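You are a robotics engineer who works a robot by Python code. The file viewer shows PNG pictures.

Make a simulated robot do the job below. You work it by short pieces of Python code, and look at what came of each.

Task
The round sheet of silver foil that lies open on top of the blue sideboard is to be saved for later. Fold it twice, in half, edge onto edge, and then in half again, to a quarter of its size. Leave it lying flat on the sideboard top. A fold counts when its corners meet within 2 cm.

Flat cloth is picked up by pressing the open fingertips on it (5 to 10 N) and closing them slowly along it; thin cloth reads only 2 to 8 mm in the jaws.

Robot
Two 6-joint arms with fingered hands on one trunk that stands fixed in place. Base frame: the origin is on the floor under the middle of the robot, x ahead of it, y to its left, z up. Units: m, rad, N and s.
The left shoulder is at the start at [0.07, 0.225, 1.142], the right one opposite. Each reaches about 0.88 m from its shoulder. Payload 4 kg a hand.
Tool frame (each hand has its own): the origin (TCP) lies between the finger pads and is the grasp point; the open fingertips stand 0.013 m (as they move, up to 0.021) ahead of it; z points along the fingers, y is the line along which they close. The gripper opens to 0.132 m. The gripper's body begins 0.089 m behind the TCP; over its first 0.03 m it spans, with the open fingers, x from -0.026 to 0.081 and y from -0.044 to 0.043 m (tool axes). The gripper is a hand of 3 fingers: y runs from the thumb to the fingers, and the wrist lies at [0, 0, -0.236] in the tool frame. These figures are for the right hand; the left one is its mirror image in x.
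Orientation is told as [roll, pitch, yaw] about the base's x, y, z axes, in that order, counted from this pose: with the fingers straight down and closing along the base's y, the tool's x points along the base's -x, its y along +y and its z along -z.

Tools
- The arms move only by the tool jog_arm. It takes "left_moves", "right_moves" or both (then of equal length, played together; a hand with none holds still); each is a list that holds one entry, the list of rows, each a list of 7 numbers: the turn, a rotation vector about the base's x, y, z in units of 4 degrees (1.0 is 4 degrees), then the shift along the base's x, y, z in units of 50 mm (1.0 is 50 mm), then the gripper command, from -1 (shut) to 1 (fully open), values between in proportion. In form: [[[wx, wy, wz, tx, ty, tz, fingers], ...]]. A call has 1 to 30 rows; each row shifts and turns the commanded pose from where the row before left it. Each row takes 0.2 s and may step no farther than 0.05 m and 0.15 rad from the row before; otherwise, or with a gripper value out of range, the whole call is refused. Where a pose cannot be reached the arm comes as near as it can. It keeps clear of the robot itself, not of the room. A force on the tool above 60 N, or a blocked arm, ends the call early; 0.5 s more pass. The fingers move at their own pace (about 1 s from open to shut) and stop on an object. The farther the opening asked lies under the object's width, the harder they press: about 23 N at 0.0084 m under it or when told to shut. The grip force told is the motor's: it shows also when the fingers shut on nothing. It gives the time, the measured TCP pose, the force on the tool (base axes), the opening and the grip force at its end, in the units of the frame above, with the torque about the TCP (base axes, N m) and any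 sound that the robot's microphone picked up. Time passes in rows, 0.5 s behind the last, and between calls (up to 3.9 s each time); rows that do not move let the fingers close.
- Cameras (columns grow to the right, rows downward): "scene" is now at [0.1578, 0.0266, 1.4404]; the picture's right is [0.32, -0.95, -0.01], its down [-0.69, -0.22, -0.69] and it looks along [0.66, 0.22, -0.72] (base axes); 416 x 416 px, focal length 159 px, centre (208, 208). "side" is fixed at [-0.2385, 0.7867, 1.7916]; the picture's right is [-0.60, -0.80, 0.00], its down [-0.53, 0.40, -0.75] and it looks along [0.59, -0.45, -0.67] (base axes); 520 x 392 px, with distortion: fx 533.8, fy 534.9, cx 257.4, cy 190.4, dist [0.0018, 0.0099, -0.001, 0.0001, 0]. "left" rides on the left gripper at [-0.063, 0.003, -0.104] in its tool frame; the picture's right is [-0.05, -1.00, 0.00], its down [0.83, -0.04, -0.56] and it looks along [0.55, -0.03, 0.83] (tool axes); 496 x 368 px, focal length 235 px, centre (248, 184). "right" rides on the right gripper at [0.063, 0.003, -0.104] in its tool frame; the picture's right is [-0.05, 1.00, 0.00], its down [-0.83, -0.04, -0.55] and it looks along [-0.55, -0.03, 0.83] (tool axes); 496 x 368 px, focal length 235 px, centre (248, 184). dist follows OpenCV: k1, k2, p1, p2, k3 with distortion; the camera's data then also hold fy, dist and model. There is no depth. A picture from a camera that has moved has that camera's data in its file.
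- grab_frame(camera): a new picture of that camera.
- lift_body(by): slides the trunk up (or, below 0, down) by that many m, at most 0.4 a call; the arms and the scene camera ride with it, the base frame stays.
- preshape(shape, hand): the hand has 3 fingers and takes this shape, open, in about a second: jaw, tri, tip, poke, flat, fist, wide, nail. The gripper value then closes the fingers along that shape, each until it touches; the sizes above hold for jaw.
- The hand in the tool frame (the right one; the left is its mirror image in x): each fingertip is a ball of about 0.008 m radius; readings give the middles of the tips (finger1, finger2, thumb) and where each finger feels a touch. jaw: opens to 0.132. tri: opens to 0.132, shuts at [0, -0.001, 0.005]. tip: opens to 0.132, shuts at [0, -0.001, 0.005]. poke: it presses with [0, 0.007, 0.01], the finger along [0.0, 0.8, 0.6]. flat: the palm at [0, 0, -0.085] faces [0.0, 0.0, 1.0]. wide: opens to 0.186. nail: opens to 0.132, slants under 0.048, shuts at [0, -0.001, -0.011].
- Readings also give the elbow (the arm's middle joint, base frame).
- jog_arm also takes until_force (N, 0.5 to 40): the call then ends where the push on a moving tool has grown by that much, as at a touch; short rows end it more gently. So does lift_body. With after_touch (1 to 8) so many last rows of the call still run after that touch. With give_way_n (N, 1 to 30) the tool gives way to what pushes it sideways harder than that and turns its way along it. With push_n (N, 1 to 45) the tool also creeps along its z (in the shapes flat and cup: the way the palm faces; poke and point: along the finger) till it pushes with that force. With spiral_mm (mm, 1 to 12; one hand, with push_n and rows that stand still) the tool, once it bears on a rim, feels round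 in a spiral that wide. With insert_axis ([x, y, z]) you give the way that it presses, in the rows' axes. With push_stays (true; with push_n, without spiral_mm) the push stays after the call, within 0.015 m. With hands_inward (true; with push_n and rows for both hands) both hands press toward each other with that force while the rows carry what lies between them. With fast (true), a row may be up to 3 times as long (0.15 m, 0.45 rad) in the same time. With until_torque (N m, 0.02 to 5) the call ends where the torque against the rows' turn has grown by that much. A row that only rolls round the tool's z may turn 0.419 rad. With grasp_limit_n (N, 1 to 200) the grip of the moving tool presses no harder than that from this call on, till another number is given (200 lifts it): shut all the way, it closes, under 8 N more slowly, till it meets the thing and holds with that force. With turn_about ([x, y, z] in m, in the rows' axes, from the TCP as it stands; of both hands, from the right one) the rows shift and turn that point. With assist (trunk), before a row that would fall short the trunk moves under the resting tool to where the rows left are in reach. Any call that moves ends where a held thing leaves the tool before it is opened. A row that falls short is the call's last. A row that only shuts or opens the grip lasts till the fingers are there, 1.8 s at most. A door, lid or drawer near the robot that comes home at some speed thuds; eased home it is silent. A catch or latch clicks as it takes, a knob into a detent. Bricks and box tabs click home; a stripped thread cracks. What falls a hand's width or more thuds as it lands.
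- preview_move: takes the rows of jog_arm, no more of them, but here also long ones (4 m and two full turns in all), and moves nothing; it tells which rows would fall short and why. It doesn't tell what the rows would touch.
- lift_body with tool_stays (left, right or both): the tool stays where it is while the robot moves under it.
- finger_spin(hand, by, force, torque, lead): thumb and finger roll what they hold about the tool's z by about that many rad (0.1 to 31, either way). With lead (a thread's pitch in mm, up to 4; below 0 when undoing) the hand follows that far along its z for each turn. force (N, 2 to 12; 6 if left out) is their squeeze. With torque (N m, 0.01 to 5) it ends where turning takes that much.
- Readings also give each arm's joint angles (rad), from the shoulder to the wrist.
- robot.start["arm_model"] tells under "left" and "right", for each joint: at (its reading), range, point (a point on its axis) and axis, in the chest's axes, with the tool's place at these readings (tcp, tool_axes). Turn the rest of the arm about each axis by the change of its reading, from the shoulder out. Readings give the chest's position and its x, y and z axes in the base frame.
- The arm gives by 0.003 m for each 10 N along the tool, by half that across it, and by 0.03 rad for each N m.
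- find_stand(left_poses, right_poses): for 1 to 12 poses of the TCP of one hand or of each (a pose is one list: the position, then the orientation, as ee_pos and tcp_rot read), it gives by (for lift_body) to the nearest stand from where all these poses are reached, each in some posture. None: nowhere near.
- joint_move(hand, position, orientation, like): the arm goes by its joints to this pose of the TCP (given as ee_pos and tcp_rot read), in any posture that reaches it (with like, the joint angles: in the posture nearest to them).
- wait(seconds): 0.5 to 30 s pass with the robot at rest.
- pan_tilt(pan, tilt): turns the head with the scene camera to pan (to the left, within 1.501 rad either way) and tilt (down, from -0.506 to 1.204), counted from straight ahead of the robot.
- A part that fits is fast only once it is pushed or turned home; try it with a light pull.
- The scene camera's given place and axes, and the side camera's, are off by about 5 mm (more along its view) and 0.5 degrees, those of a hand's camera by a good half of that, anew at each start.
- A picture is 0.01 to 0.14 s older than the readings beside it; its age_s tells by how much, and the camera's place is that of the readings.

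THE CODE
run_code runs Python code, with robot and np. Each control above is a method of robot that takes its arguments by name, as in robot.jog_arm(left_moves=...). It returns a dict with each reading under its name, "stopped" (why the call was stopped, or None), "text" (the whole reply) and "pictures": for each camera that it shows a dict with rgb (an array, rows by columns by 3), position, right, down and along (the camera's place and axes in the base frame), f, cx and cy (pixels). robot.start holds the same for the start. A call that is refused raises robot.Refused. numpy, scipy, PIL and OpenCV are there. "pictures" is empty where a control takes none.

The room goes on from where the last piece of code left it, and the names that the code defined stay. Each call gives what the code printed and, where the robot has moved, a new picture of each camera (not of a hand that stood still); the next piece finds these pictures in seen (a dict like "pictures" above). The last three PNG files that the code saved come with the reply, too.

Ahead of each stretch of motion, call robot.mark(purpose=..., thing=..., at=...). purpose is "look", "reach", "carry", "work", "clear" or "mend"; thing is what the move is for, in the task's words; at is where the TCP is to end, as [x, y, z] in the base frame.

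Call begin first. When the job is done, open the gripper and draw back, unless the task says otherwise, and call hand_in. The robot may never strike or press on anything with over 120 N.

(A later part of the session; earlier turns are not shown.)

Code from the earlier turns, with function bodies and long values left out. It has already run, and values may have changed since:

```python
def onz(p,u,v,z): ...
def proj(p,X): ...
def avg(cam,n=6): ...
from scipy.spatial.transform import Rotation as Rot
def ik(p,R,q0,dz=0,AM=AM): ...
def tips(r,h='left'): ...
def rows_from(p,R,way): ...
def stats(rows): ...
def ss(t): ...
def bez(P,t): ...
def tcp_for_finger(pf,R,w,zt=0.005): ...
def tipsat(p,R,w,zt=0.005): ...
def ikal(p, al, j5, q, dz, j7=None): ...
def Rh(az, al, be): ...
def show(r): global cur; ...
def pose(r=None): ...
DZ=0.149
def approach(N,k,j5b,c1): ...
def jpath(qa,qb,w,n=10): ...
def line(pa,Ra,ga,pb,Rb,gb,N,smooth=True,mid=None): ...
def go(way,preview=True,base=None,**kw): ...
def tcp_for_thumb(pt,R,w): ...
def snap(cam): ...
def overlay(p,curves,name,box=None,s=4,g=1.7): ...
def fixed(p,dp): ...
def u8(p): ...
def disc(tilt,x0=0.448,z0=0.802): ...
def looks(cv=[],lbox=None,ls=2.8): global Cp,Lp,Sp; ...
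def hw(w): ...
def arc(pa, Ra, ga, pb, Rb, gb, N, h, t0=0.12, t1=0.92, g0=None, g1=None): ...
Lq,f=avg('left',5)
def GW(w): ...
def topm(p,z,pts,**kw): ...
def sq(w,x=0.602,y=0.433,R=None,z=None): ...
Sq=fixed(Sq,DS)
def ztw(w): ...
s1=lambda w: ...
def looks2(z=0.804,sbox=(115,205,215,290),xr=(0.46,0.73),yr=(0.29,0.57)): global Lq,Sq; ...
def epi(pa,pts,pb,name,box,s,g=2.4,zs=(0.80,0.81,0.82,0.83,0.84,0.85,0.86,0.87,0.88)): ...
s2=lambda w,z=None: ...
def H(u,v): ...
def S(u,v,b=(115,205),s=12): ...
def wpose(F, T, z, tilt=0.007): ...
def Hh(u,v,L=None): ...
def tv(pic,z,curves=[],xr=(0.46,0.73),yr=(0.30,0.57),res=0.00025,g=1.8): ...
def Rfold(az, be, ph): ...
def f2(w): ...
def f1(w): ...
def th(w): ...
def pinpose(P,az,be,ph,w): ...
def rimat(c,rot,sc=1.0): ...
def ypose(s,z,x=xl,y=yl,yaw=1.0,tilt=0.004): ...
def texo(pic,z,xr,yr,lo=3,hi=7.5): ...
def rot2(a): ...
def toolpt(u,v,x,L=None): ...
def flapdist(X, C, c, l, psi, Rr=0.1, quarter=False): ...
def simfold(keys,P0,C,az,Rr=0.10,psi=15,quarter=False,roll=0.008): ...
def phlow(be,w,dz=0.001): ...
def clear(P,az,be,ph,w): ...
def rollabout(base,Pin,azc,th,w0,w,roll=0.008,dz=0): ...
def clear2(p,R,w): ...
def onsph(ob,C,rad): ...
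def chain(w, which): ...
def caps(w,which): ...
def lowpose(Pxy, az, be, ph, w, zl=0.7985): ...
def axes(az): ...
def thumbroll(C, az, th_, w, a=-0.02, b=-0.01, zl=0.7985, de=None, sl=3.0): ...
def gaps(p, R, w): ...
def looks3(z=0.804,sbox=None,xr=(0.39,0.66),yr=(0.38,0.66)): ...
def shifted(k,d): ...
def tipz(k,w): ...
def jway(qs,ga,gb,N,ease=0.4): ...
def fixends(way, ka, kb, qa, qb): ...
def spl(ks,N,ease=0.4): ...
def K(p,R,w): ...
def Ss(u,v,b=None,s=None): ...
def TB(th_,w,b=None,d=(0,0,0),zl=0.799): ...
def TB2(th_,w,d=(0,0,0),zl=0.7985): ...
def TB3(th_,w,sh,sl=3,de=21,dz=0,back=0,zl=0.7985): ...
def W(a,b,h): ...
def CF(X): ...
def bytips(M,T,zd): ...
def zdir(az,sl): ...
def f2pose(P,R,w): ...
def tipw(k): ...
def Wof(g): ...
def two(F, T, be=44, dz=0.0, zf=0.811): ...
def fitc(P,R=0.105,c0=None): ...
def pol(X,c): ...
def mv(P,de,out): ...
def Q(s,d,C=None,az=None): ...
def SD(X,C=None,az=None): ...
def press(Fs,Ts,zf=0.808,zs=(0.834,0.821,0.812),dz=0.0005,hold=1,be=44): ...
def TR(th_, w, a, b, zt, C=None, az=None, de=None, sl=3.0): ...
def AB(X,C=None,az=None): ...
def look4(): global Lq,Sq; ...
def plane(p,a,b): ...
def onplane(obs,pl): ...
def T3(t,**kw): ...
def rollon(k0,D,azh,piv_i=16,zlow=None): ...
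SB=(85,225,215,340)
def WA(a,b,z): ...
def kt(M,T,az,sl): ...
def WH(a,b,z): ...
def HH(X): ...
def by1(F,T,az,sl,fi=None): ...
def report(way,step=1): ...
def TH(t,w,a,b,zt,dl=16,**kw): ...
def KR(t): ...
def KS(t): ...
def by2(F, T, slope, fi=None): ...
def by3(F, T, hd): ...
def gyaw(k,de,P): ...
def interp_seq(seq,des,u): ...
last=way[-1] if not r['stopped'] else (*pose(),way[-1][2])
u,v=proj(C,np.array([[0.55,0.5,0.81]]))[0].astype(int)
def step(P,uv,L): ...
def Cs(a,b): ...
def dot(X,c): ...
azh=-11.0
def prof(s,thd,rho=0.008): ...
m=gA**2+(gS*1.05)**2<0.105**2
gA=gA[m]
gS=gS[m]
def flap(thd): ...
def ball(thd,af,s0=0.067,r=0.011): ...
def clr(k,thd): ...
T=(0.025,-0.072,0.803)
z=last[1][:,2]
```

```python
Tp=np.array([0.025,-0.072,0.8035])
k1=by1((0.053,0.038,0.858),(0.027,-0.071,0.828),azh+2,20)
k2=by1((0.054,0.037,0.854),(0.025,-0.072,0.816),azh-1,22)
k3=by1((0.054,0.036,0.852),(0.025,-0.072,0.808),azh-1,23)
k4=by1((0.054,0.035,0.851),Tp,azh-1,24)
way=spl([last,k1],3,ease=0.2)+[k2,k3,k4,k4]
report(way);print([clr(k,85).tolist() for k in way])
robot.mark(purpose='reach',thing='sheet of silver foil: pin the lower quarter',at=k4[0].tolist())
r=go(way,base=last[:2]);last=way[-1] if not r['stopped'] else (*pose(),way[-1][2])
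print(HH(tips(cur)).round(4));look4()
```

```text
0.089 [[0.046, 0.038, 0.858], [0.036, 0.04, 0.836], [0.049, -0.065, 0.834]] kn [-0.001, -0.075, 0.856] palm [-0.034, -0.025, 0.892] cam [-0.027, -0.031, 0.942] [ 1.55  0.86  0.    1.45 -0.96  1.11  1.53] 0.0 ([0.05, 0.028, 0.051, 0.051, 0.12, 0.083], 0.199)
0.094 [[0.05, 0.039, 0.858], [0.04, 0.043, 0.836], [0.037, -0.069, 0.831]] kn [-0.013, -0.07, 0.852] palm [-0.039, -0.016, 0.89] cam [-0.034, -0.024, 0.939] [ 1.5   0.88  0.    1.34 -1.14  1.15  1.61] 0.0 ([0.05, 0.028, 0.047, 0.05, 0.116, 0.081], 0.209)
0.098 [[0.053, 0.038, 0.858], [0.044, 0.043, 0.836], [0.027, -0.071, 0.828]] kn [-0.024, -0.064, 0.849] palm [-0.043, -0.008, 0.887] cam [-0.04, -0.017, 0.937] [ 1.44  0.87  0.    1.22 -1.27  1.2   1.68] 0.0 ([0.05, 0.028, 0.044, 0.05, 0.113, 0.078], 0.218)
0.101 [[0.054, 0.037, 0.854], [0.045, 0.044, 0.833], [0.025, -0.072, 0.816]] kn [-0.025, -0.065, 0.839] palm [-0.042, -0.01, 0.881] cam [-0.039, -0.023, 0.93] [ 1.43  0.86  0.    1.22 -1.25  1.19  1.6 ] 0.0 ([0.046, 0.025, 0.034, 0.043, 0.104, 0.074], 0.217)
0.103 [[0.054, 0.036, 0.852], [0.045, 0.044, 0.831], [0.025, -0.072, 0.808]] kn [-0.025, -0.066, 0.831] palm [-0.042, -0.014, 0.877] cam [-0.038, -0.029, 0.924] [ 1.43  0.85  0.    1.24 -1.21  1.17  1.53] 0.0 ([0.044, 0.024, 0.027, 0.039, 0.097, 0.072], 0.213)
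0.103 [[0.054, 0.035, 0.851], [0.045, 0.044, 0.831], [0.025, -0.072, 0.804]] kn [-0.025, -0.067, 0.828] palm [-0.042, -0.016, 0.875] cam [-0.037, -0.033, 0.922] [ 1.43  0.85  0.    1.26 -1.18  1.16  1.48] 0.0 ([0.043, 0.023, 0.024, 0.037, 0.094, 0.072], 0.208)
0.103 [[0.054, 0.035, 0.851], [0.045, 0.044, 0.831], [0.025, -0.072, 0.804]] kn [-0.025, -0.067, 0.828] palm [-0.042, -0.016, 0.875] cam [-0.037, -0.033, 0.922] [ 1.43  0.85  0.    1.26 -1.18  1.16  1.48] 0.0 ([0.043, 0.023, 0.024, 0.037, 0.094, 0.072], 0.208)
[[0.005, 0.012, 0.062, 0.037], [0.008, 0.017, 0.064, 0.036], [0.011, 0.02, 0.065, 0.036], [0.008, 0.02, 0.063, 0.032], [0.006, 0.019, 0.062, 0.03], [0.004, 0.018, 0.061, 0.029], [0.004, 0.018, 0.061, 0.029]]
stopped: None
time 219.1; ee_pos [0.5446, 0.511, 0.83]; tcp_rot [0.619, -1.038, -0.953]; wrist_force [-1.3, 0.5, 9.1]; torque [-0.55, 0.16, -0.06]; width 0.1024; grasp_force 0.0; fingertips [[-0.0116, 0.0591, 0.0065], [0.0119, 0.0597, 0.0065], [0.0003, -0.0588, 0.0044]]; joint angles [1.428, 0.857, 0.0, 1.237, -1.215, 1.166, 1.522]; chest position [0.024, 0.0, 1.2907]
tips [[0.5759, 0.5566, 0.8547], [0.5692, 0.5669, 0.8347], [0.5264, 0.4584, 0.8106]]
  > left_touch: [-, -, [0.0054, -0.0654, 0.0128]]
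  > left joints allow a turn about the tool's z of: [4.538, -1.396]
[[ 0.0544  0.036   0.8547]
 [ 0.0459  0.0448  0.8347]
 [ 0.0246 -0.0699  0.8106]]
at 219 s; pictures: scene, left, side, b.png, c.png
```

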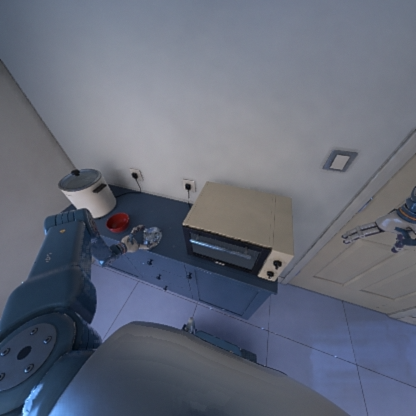

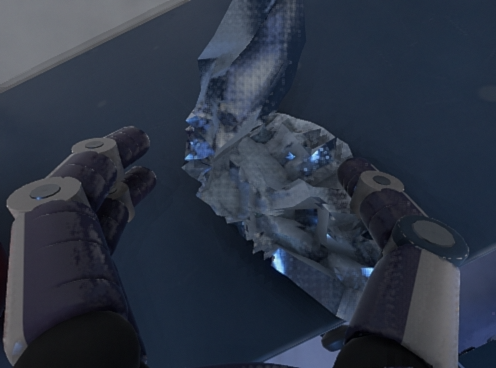

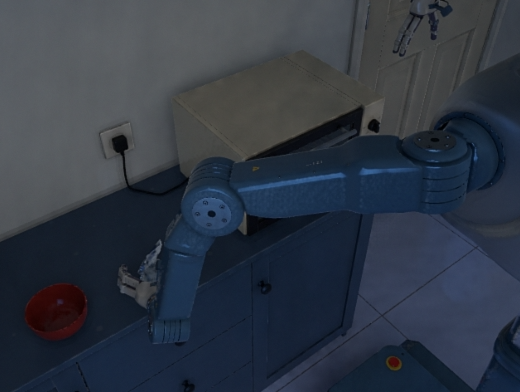

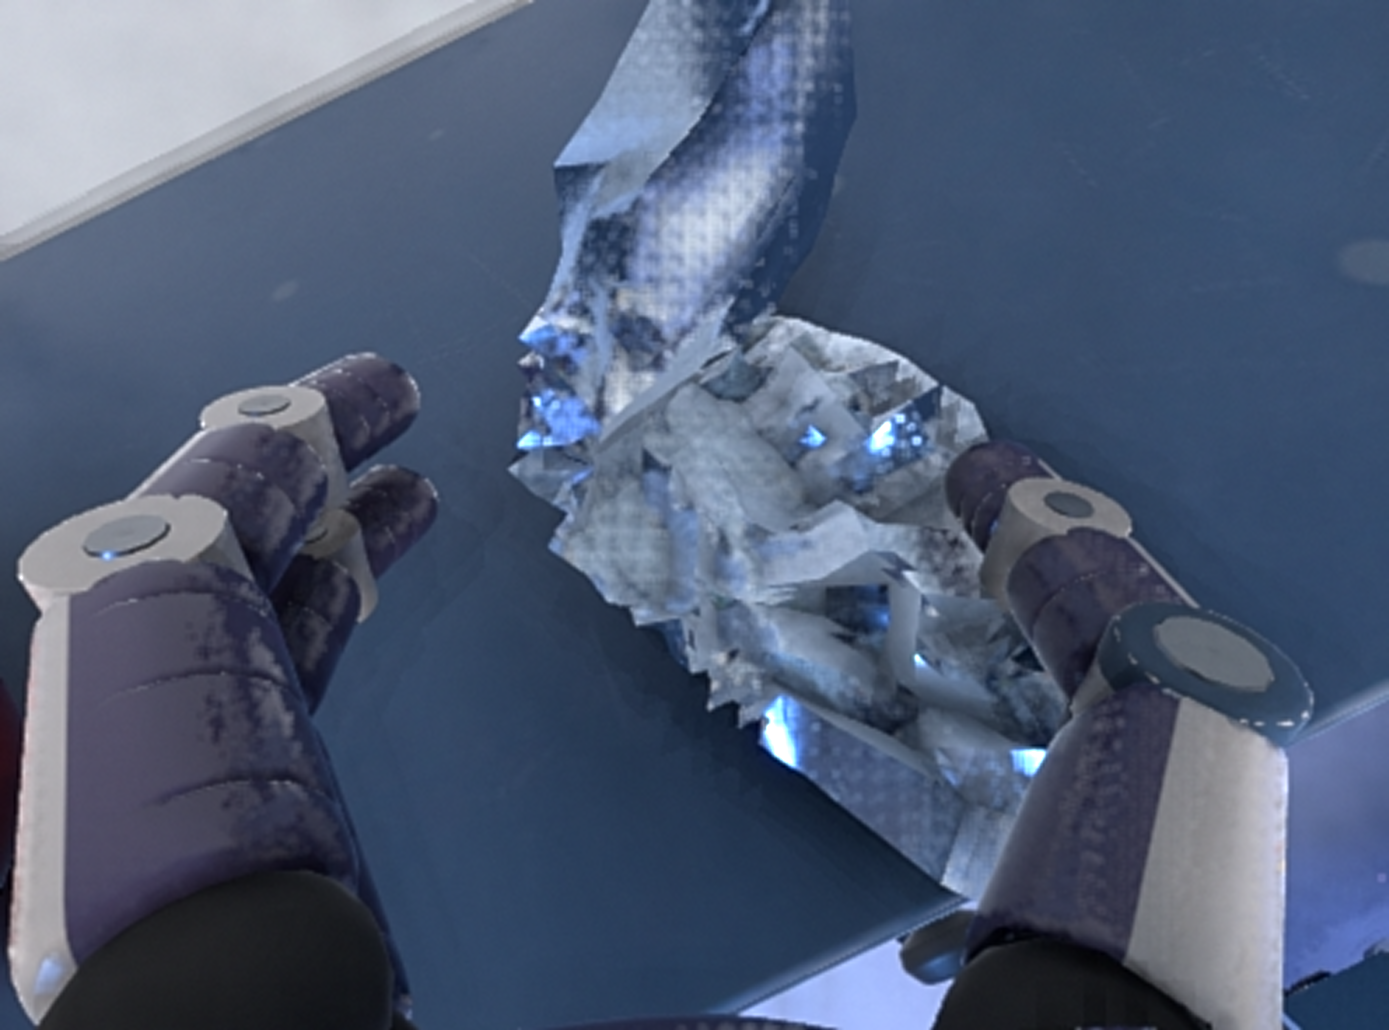

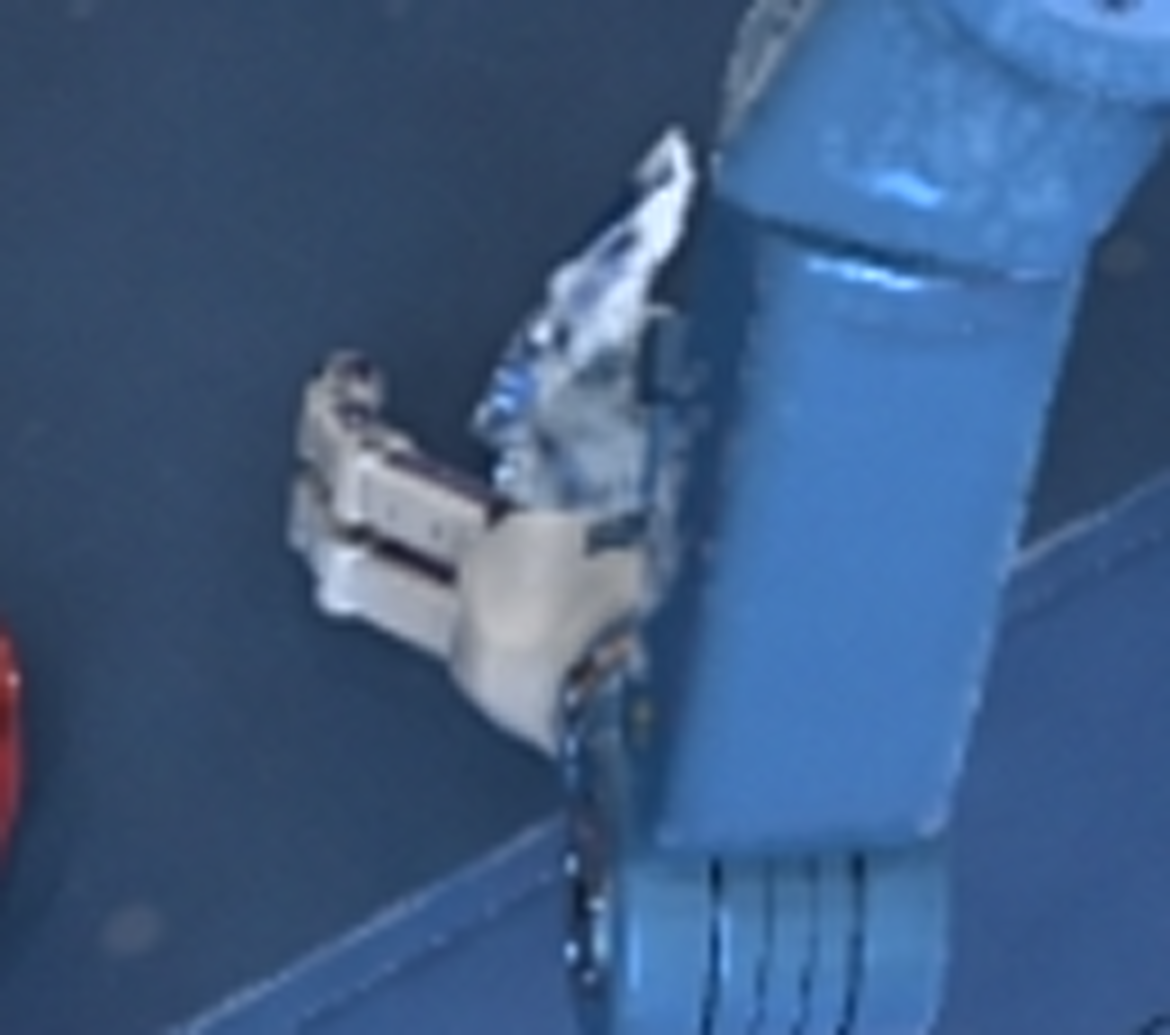

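```python
pts=[Hh(*uv)[1:] for uv in [(555,165),(520,338),(518,445),(510,470),(552,548),(637,622)]]
zs=np.arange(0.80,0.921,0.01)
epi(Lq,pts,Sq,'c.png',SB,9,zs=zs)
C,_=avg('scene',6)
box=(u-35,v-35,u+35,v+35)
epi(Lq,pts+[Hh(*uv)[1:] for uv in [(775,315),(940,385),(855,115),(945,885)]],C,'d.png',box,14,g=1.5,zs=zs)
```

```text
at 219 s; pictures: c.png, d.png
```

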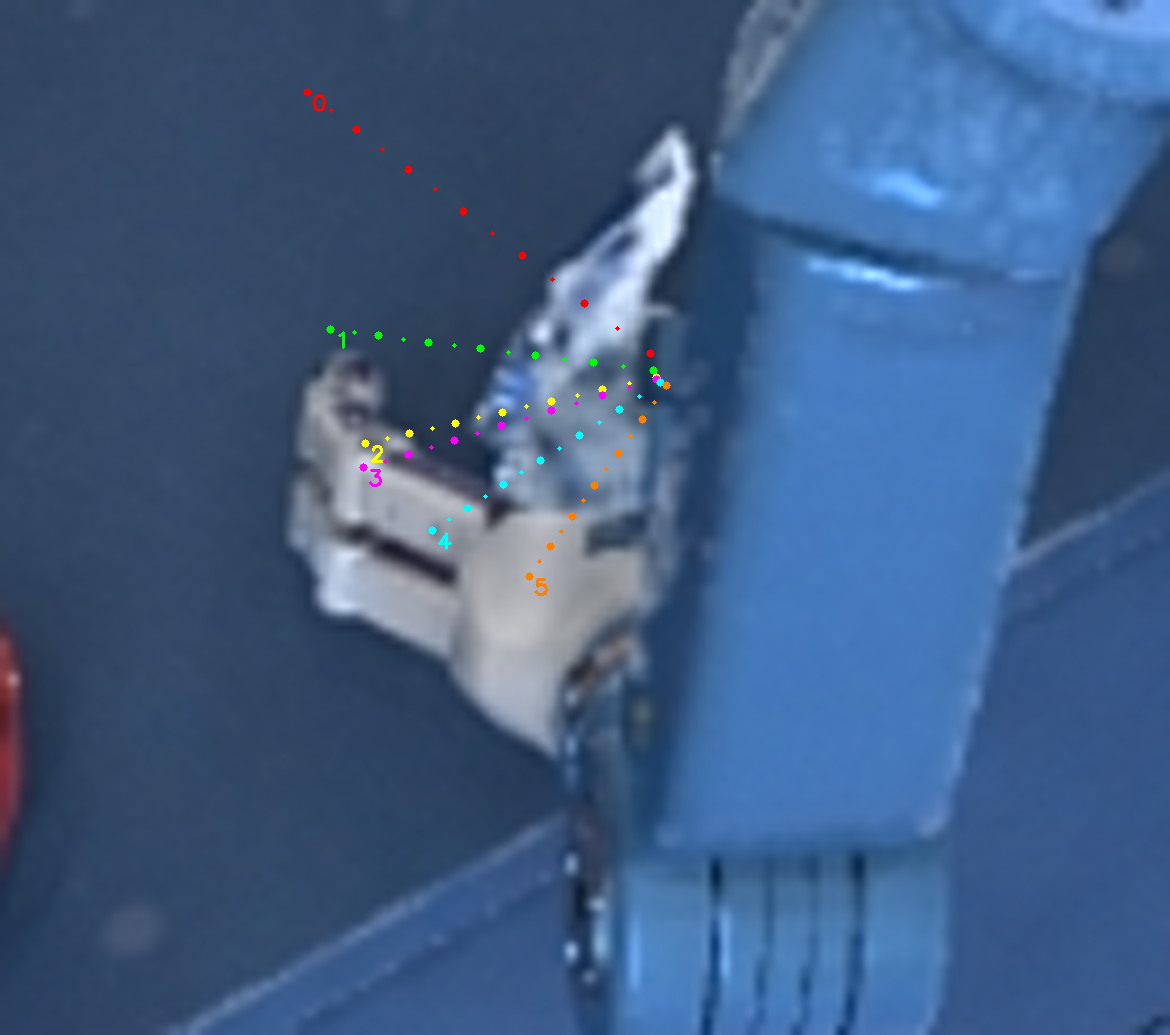

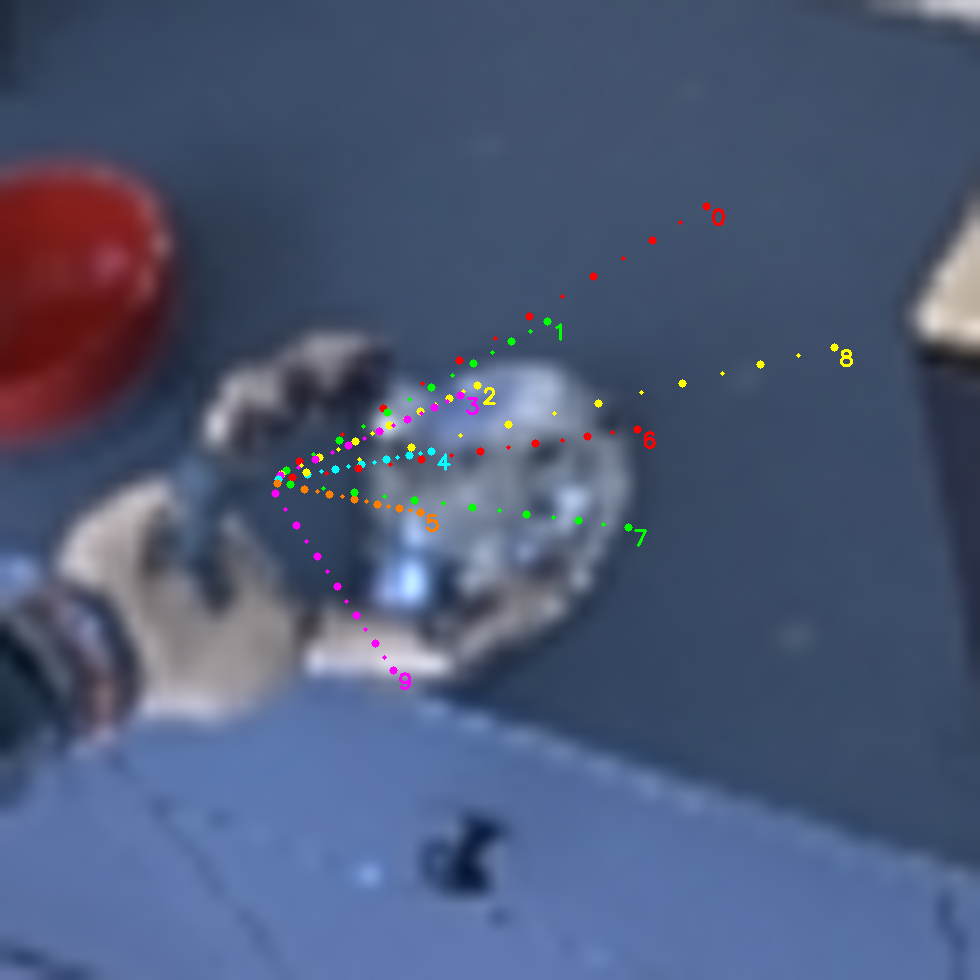

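```python
for uv,z in [((555,165),0.89),((520,338),0.877),((518,445),0.855),((510,470),0.85),((552,548),0.84),((637,622),0.833),((710,708),0.825),((765,745),0.82),((945,885),0.805),((775,315),0.815),((940,385),0.806),((985,440),0.806),((855,115),0.86),((720,330),0.83)]:
    X=onz(*Hh(*uv),z);h=HH(X)[0];print(uv,X.round(4),h.round(4))
# side view's top point on the assumed flap
for z in (0.89,0.90,0.91,0.92,0.93):
    X=onz(*Ss(675,130),z);print(z,X.round(4),HH(X).round(4),(proj(Lq,X[None])*2.8).round(),((proj(C,X[None])+.5-box[:2])*14).round())
print(HH(Lq['position']))
```

```text
(555, 165) [0.5467 0.5093 0.89  ] [ 0.0348 -0.016   0.89  ]
(520, 338) [0.5399 0.5221 0.877 ] [ 0.0257 -0.0048  0.877 ]
(518, 445) [0.5464 0.5325 0.855 ] [0.0301 0.0066 0.855 ]
(510, 470) [0.5473 0.5363 0.85  ] [0.0303 0.0106 0.85  ]
(552, 548) [0.537  0.5363 0.84  ] [0.0201 0.0086 0.84  ]
(637, 622) [0.5213 0.5286 0.833 ] [ 0.0062 -0.0019  0.833 ]
(710, 708) [0.5061 0.5239 0.825 ] [-0.0079 -0.0094  0.825 ]
(765, 745) [0.4985 0.5187 0.82  ] [-0.0143 -0.016   0.82  ]
(945, 885) [0.4717 0.5031 0.805 ] [-0.0376 -0.0365  0.805 ]
(775, 315) [0.589  0.4746 0.815 ] [ 0.0829 -0.042   0.815 ]
(940, 385) [0.5556 0.4511 0.806 ] [ 0.0547 -0.0715  0.806 ]
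(985, 440) [0.5381 0.4517 0.806 ] [ 0.0373 -0.0742  0.806 ]
(855, 115) [0.5773 0.4573 0.86  ] [ 0.0748 -0.0613  0.86  ]
(720, 330) [0.5765 0.491  0.83  ] [ 0.0676 -0.0283  0.83  ]
0.89 [0.5744 0.4604 0.89  ] [[ 0.0713 -0.0588  0.89  ]] [[833. -92.]] [[577. 368.]]
0.9 [0.5654 0.4641 0.9   ] [[ 0.0618 -0.0569  0.9   ]] [[ 835. -171.]] [[551. 368.]]
0.91 [0.5565 0.4677 0.91  ] [[ 0.0524 -0.055   0.91  ]] [[ 838. -284.]] [[524. 367.]]
0.92 [0.5476 0.4714 0.92  ] [[ 0.0429 -0.0531  0.92  ]] [[ 843. -460.]] [[496. 367.]]
0.93 [0.5386 0.475  0.93  ] [[ 0.0334 -0.0512  0.93  ]] [[ 851. -770.]] [[467. 366.]]
[[-0.0393 -0.0278  0.9272]]
at 219 s; pictures: none, as the robot has not moved
```

```python
def about(k,deg,d):
    t=tipw(k)[2];Rz=Rot.from_euler('z',deg,degrees=True).as_matrix()
    return t+np.array(d)+Rz@(k[0]-t),Rz@k[1],k[2]
way=[about(last,35*ss(i/7),(0.045*ss(i/7),0,0.002*min(i,1))) for i in range(1,8)]
print(np.array([tipw(k)[2] for k in way]).round(4));report(way,2)
robot.mark(purpose='mend',thing='sheet of silver foil: turn it back and draw it off the edge',at=way[-1][0].tolist())
r=go(way,base=last[:2]);last=way[-1] if not r['stopped'] else (*pose(),way[-1][2])
print(HH(tips(cur)).round(4));look4()
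```

```text
[[0.5289 0.4563 0.8055]
 [0.5353 0.4563 0.8055]
 [0.5441 0.4563 0.8055]
 [0.5537 0.4563 0.8055]
 [0.5625 0.4563 0.8055]
 [0.5689 0.4563 0.8055]
 [0.5714 0.4563 0.8055]]
0.103 [[0.053, 0.036, 0.853], [0.044, 0.045, 0.833], [0.027, -0.072, 0.806]] kn [-0.022, -0.068, 0.83] palm [-0.041, -0.018, 0.877] cam [-0.036, -0.035, 0.924] [ 1.45  0.85  0.    1.29 -1.15  1.15  1.45] 0.0 ([0.045, 0.025, 0.026, 0.038, 0.096, 0.074], 0.207)
0.103 [[0.045, 0.042, 0.853], [0.034, 0.049, 0.833], [0.042, -0.069, 0.806]] kn [-0.007, -0.076, 0.83] palm [-0.036, -0.03, 0.877] cam [-0.028, -0.046, 0.924] [ 1.5   0.82  0.    1.43 -0.86  1.13  1.33] 0.0 ([0.045, 0.025, 0.026, 0.033, 0.096, 0.073], 0.196)
0.103 [[0.036, 0.043, 0.853], [0.024, 0.046, 0.833], [0.06, -0.065, 0.806]] kn [0.014, -0.084, 0.83] palm [-0.025, -0.047, 0.877] cam [-0.013, -0.06, 0.924] [ 1.53  0.71  0.    1.55 -0.48  1.18  1.25] 0.0 ([0.045, 0.025, 0.026, 0.028, 0.096, 0.068], 0.177)
0.103 [[0.032, 0.041, 0.853], [0.019, 0.043, 0.833], [0.069, -0.063, 0.806]] kn [0.026, -0.088, 0.83] palm [-0.018, -0.056, 0.877] cam [-0.004, -0.067, 0.924] [ 1.53  0.64  0.    1.58 -0.28  1.2   1.24] 0.0 ([0.045, 0.025, 0.026, 0.027, 0.096, 0.064], 0.167)
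stopped: None
time 221.2; ee_pos [0.5546, 0.5108, 0.8295]; tcp_rot [0.618, -1.033, -0.349]; wrist_force [-2.2, -0.2, 8.1]; torque [-0.42, -0.09, -0.13]; width 0.1031; grasp_force 0.1; fingertips [[-0.0116, 0.0591, 0.0065], [0.0119, 0.0597, 0.0065], [0.0002, -0.0606, 0.0052]]; joint angles [1.534, 0.656, 0.0, 1.574, -0.319, 1.192, 1.257]; chest position [0.0237, 0.0003, 1.2908]
tips [[0.5546, 0.5661, 0.8543], [0.5432, 0.5708, 0.8343], [0.5704, 0.4557, 0.8092]]
  > left_touch: [-, -, [0.0051, -0.0656, 0.0126]]
  > left joints allow a turn about the tool's z of: [4.189, -1.745]
[[ 0.0317  0.0412  0.8543]
 [ 0.0196  0.0436  0.8343]
 [ 0.0683 -0.0642  0.8092]]
at 221 s; pictures: scene, left, side, b.png, c.png
```

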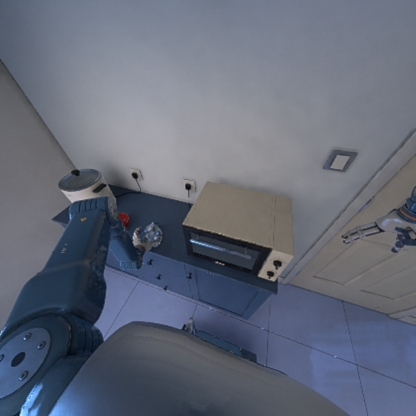

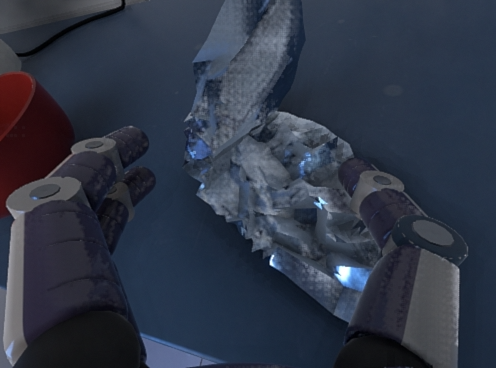

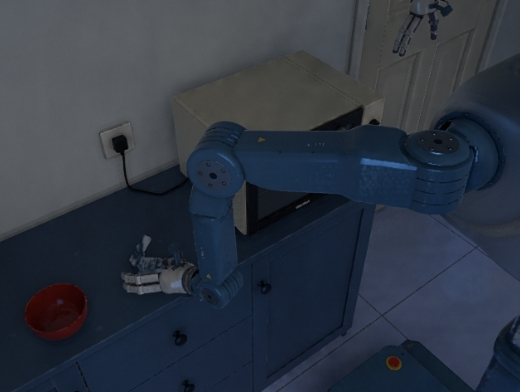

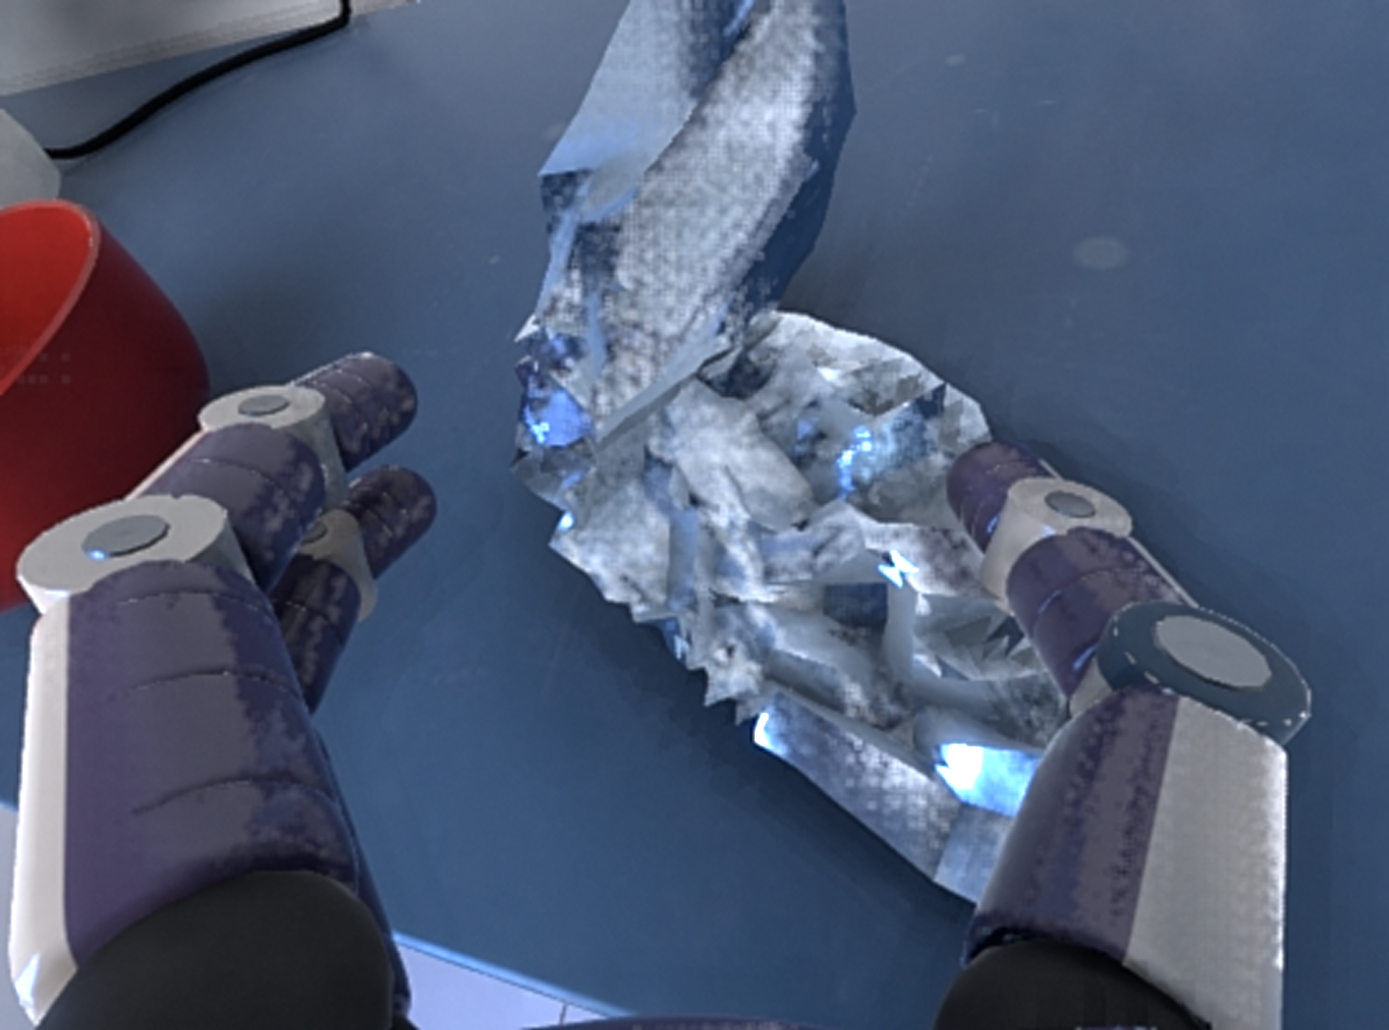

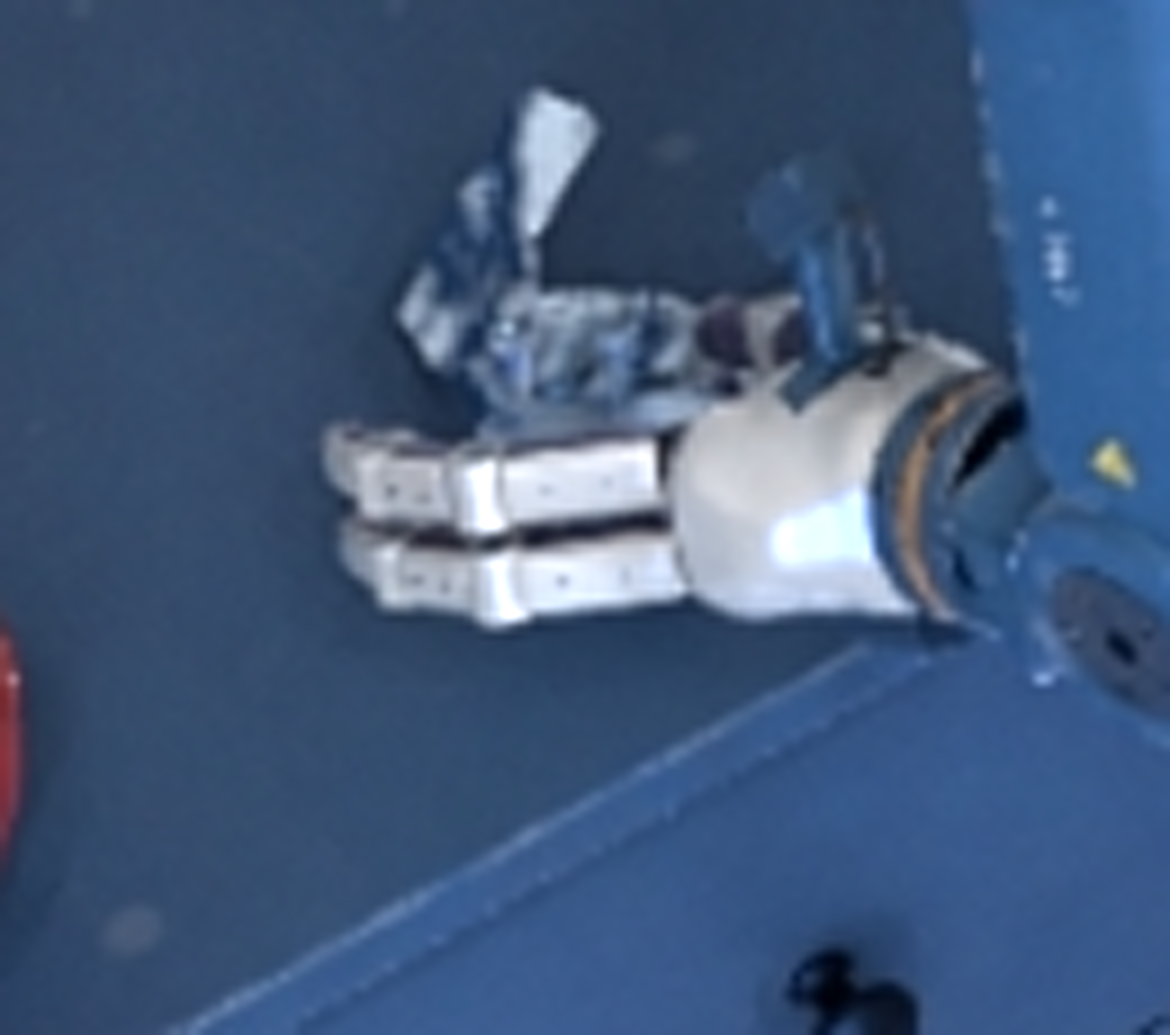

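```python
pts=[Hh(*uv)[1:] for uv in [(540,175),(517,338),(510,468),(552,543),(637,620),(755,738)]]
epi(Lq,pts,Sq,'c.png',(115,225,195,285),15,zs=zs)
pts=[Hh(*uv)[1:] for uv in [(630,2),(855,108),(815,250),(778,310),(845,2),(940,383)]]
epi(Lq,pts,Sq,'d.png',(115,225,195,285),15,zs=zs)
```

```text
at 221 s; pictures: c.png, d.png
```

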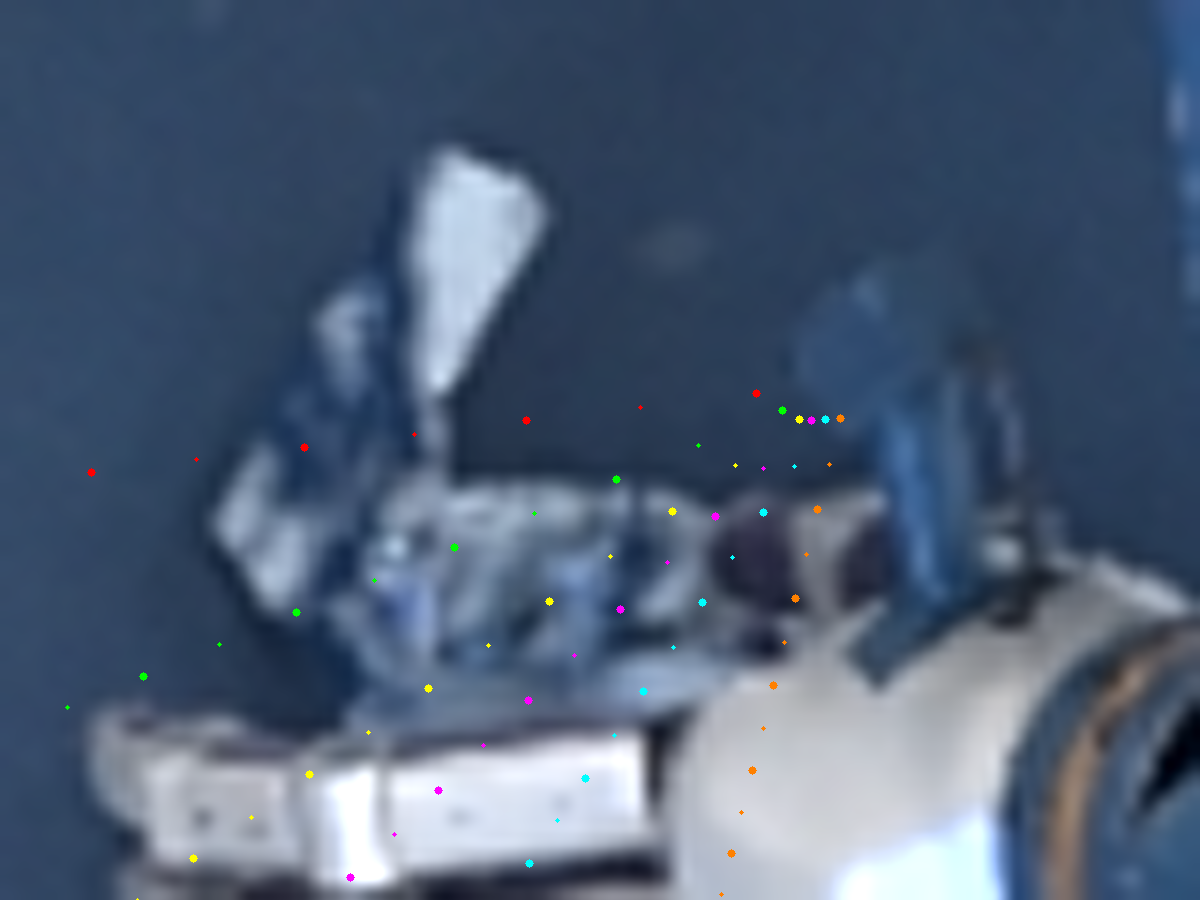

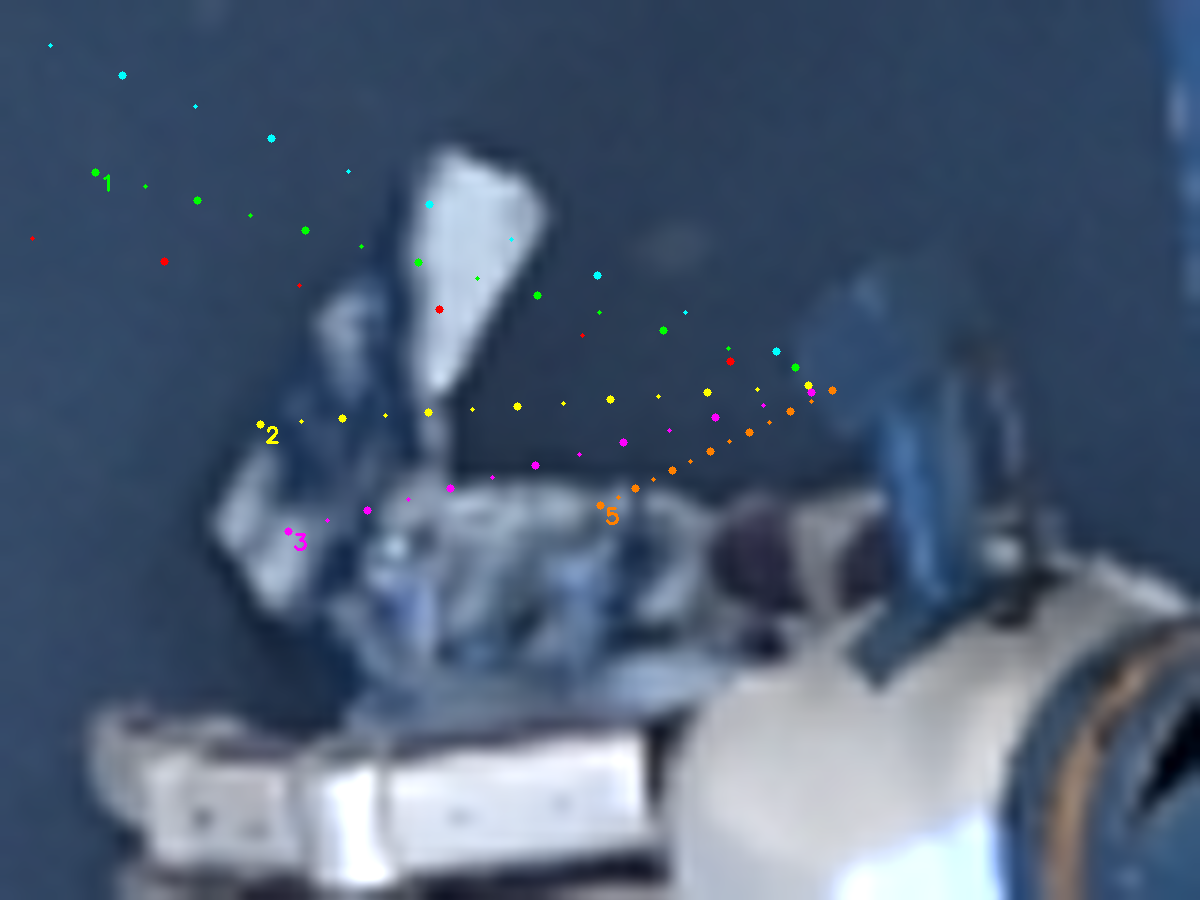

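```python
Oh=np.array([0.533,0.536]);azh=-15.0
print(HH(tips(cur)).round(4))
p0,R0,g0=last
ka=(p0+[0,0.001,0.008],R0,g0);kb=(p0+[0,0.003,0.02],R0,g0);kc=(p0+[0,0.006,0.034],R0,g0)
kd=by1((0.036,0.052,0.886),(0.052,-0.060,0.858),azh+18,24)
ke=by1((0.050,0.050,0.882),(0.040,-0.052,0.860),azh+0,24)
way=[ka,kb,kc]+spl([kc,kd,ke],6,ease=0.3)
report(way);print([clr(k,85).tolist() for k in way]);print(stats(rows_from(p0,R0,way)))
robot.mark(purpose='mend',thing='sheet of silver foil: let it settle and take a new pin',at=way[-1][0].tolist())
r=go(way,base=last[:2]);last=way[-1] if not r['stopped'] else (*pose(),way[-1][2])
print(HH(tips(cur)).round(4));look4()
```

```text
[[ 1.310e-02  3.460e-02  8.543e-01]
 [ 8.000e-04  3.620e-02  8.343e-01]
 [ 5.690e-02 -6.790e-02  8.092e-01]]
0.103 [[0.013, 0.035, 0.861], [0.0, 0.036, 0.841], [0.058, -0.066, 0.814]] kn [0.016, -0.094, 0.838] palm [-0.03, -0.065, 0.885] cam [-0.016, -0.075, 0.932] [ 1.56  0.66  0.    1.6  -0.3   1.19  1.22] 0.0 ([0.053, 0.033, 0.034, 0.035, 0.104, 0.071], 0.168)
0.103 [[0.012, 0.037, 0.873], [-0.0, 0.038, 0.853], [0.057, -0.064, 0.826]] kn [0.015, -0.092, 0.85] palm [-0.03, -0.063, 0.897] cam [-0.016, -0.073, 0.944] [ 1.61  0.7   0.    1.64 -0.32  1.18  1.18] 0.0 ([0.065, 0.045, 0.046, 0.047, 0.116, 0.082], 0.17)
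0.103 [[0.011, 0.04, 0.887], [-0.001, 0.041, 0.867], [0.056, -0.061, 0.84]] kn [0.015, -0.089, 0.864] palm [-0.031, -0.06, 0.911] cam [-0.017, -0.07, 0.958] [ 1.67  0.75  0.    1.68 -0.35  1.17  1.14] 0.0 ([0.079, 0.059, 0.06, 0.061, 0.13, 0.095], 0.173)
0.102 [[0.018, 0.044, 0.887], [0.006, 0.045, 0.866], [0.056, -0.061, 0.845]] kn [0.012, -0.085, 0.869] palm [-0.032, -0.052, 0.914] cam [-0.019, -0.062, 0.962] [ 1.69  0.8   0.    1.66 -0.49  1.12  1.19] 0.0 ([0.08, 0.059, 0.065, 0.066, 0.135, 0.098], 0.183)
0.101 [[0.025, 0.048, 0.887], [0.014, 0.049, 0.866], [0.055, -0.061, 0.851]] kn [0.009, -0.08, 0.875] palm [-0.033, -0.042, 0.917] cam [-0.022, -0.05, 0.966] [ 1.7   0.86  0.    1.61 -0.67  1.06  1.28] 0.0 ([0.079, 0.058, 0.071, 0.071, 0.14, 0.1], 0.194)
0.099 [[0.033, 0.051, 0.886], [0.022, 0.052, 0.865], [0.053, -0.06, 0.857]] kn [0.005, -0.075, 0.88] palm [-0.034, -0.03, 0.919] cam [-0.025, -0.037, 0.968] [ 1.69  0.91  0.    1.54 -0.87  1.02  1.41] 0.0 ([0.079, 0.057, 0.075, 0.074, 0.145, 0.101], 0.202)
0.096 [[0.04, 0.052, 0.885], [0.03, 0.054, 0.864], [0.049, -0.058, 0.859]] kn [-0.0, -0.068, 0.882] palm [-0.035, -0.019, 0.919] cam [-0.028, -0.025, 0.969] [ 1.67  0.93  0.    1.45 -1.06  1.01  1.54] 0.0 ([0.077, 0.056, 0.077, 0.076, 0.146, 0.1], 0.211)
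0.091 [[0.046, 0.051, 0.884], [0.036, 0.053, 0.862], [0.044, -0.055, 0.86]] kn [-0.006, -0.061, 0.882] palm [-0.036, -0.01, 0.918] cam [-0.03, -0.016, 0.968] [ 1.63  0.93  0.    1.36 -1.21  1.03  1.66] 0.0 ([0.076, 0.054, 0.077, 0.075, 0.146, 0.098], 0.22)
0.087 [[0.05, 0.05, 0.882], [0.04, 0.053, 0.86], [0.04, -0.052, 0.86]] kn [-0.01, -0.056, 0.882] palm [-0.037, -0.002, 0.917] cam [-0.032, -0.008, 0.967] [ 1.58  0.93  0.    1.27 -1.32  1.07  1.76] 0.0 ([0.074, 0.052, 0.076, 0.074, 0.145, 0.096], 0.227)
[[-0.002, 0.008, 0.057, 0.067], [-0.001, 0.009, 0.058, 0.07], [0.002, 0.011, 0.061, 0.074], [0.005, 0.011, 0.064, 0.068], [0.009, 0.013, 0.067, 0.061], [0.013, 0.015, 0.068, 0.056], [0.017, 0.019, 0.066, 0.05], [0.021, 0.023, 0.063, 0.047], [0.024, 0.026, 0.06, 0.045]]
n 9 max turn 0.108 max step 0.0143
stopped: None
time 223.6; ee_pos [0.5691, 0.5286, 0.8676]; tcp_rot [0.265, -1.144, -0.55]; wrist_force [0.3, -0.3, 0.6]; torque [-0.04, -0.04, -0.01]; width 0.0832; grasp_force 0.1; fingertips [[-0.0112, 0.0491, 0.0058], [0.0114, 0.0478, 0.0063], [-0.0006, -0.0494, 0.0051]]; joint angles [1.566, 0.92, 0.0, 1.248, -1.321, 1.08, 1.784]; chest position [0.0251, 0.0002, 1.2903]
tips [[0.5631, 0.5768, 0.8822], [0.5779, 0.5773, 0.865], [0.576, 0.4794, 0.8691]]
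  > left joints allow a turn about the tool's z of: [4.712, -1.047]
[[ 0.0185  0.0472  0.8822]
 [ 0.0327  0.0515  0.865 ]
 [ 0.0562 -0.0435  0.8691]]
at 224 s; pictures: scene, left, side, b.png, c.png
```

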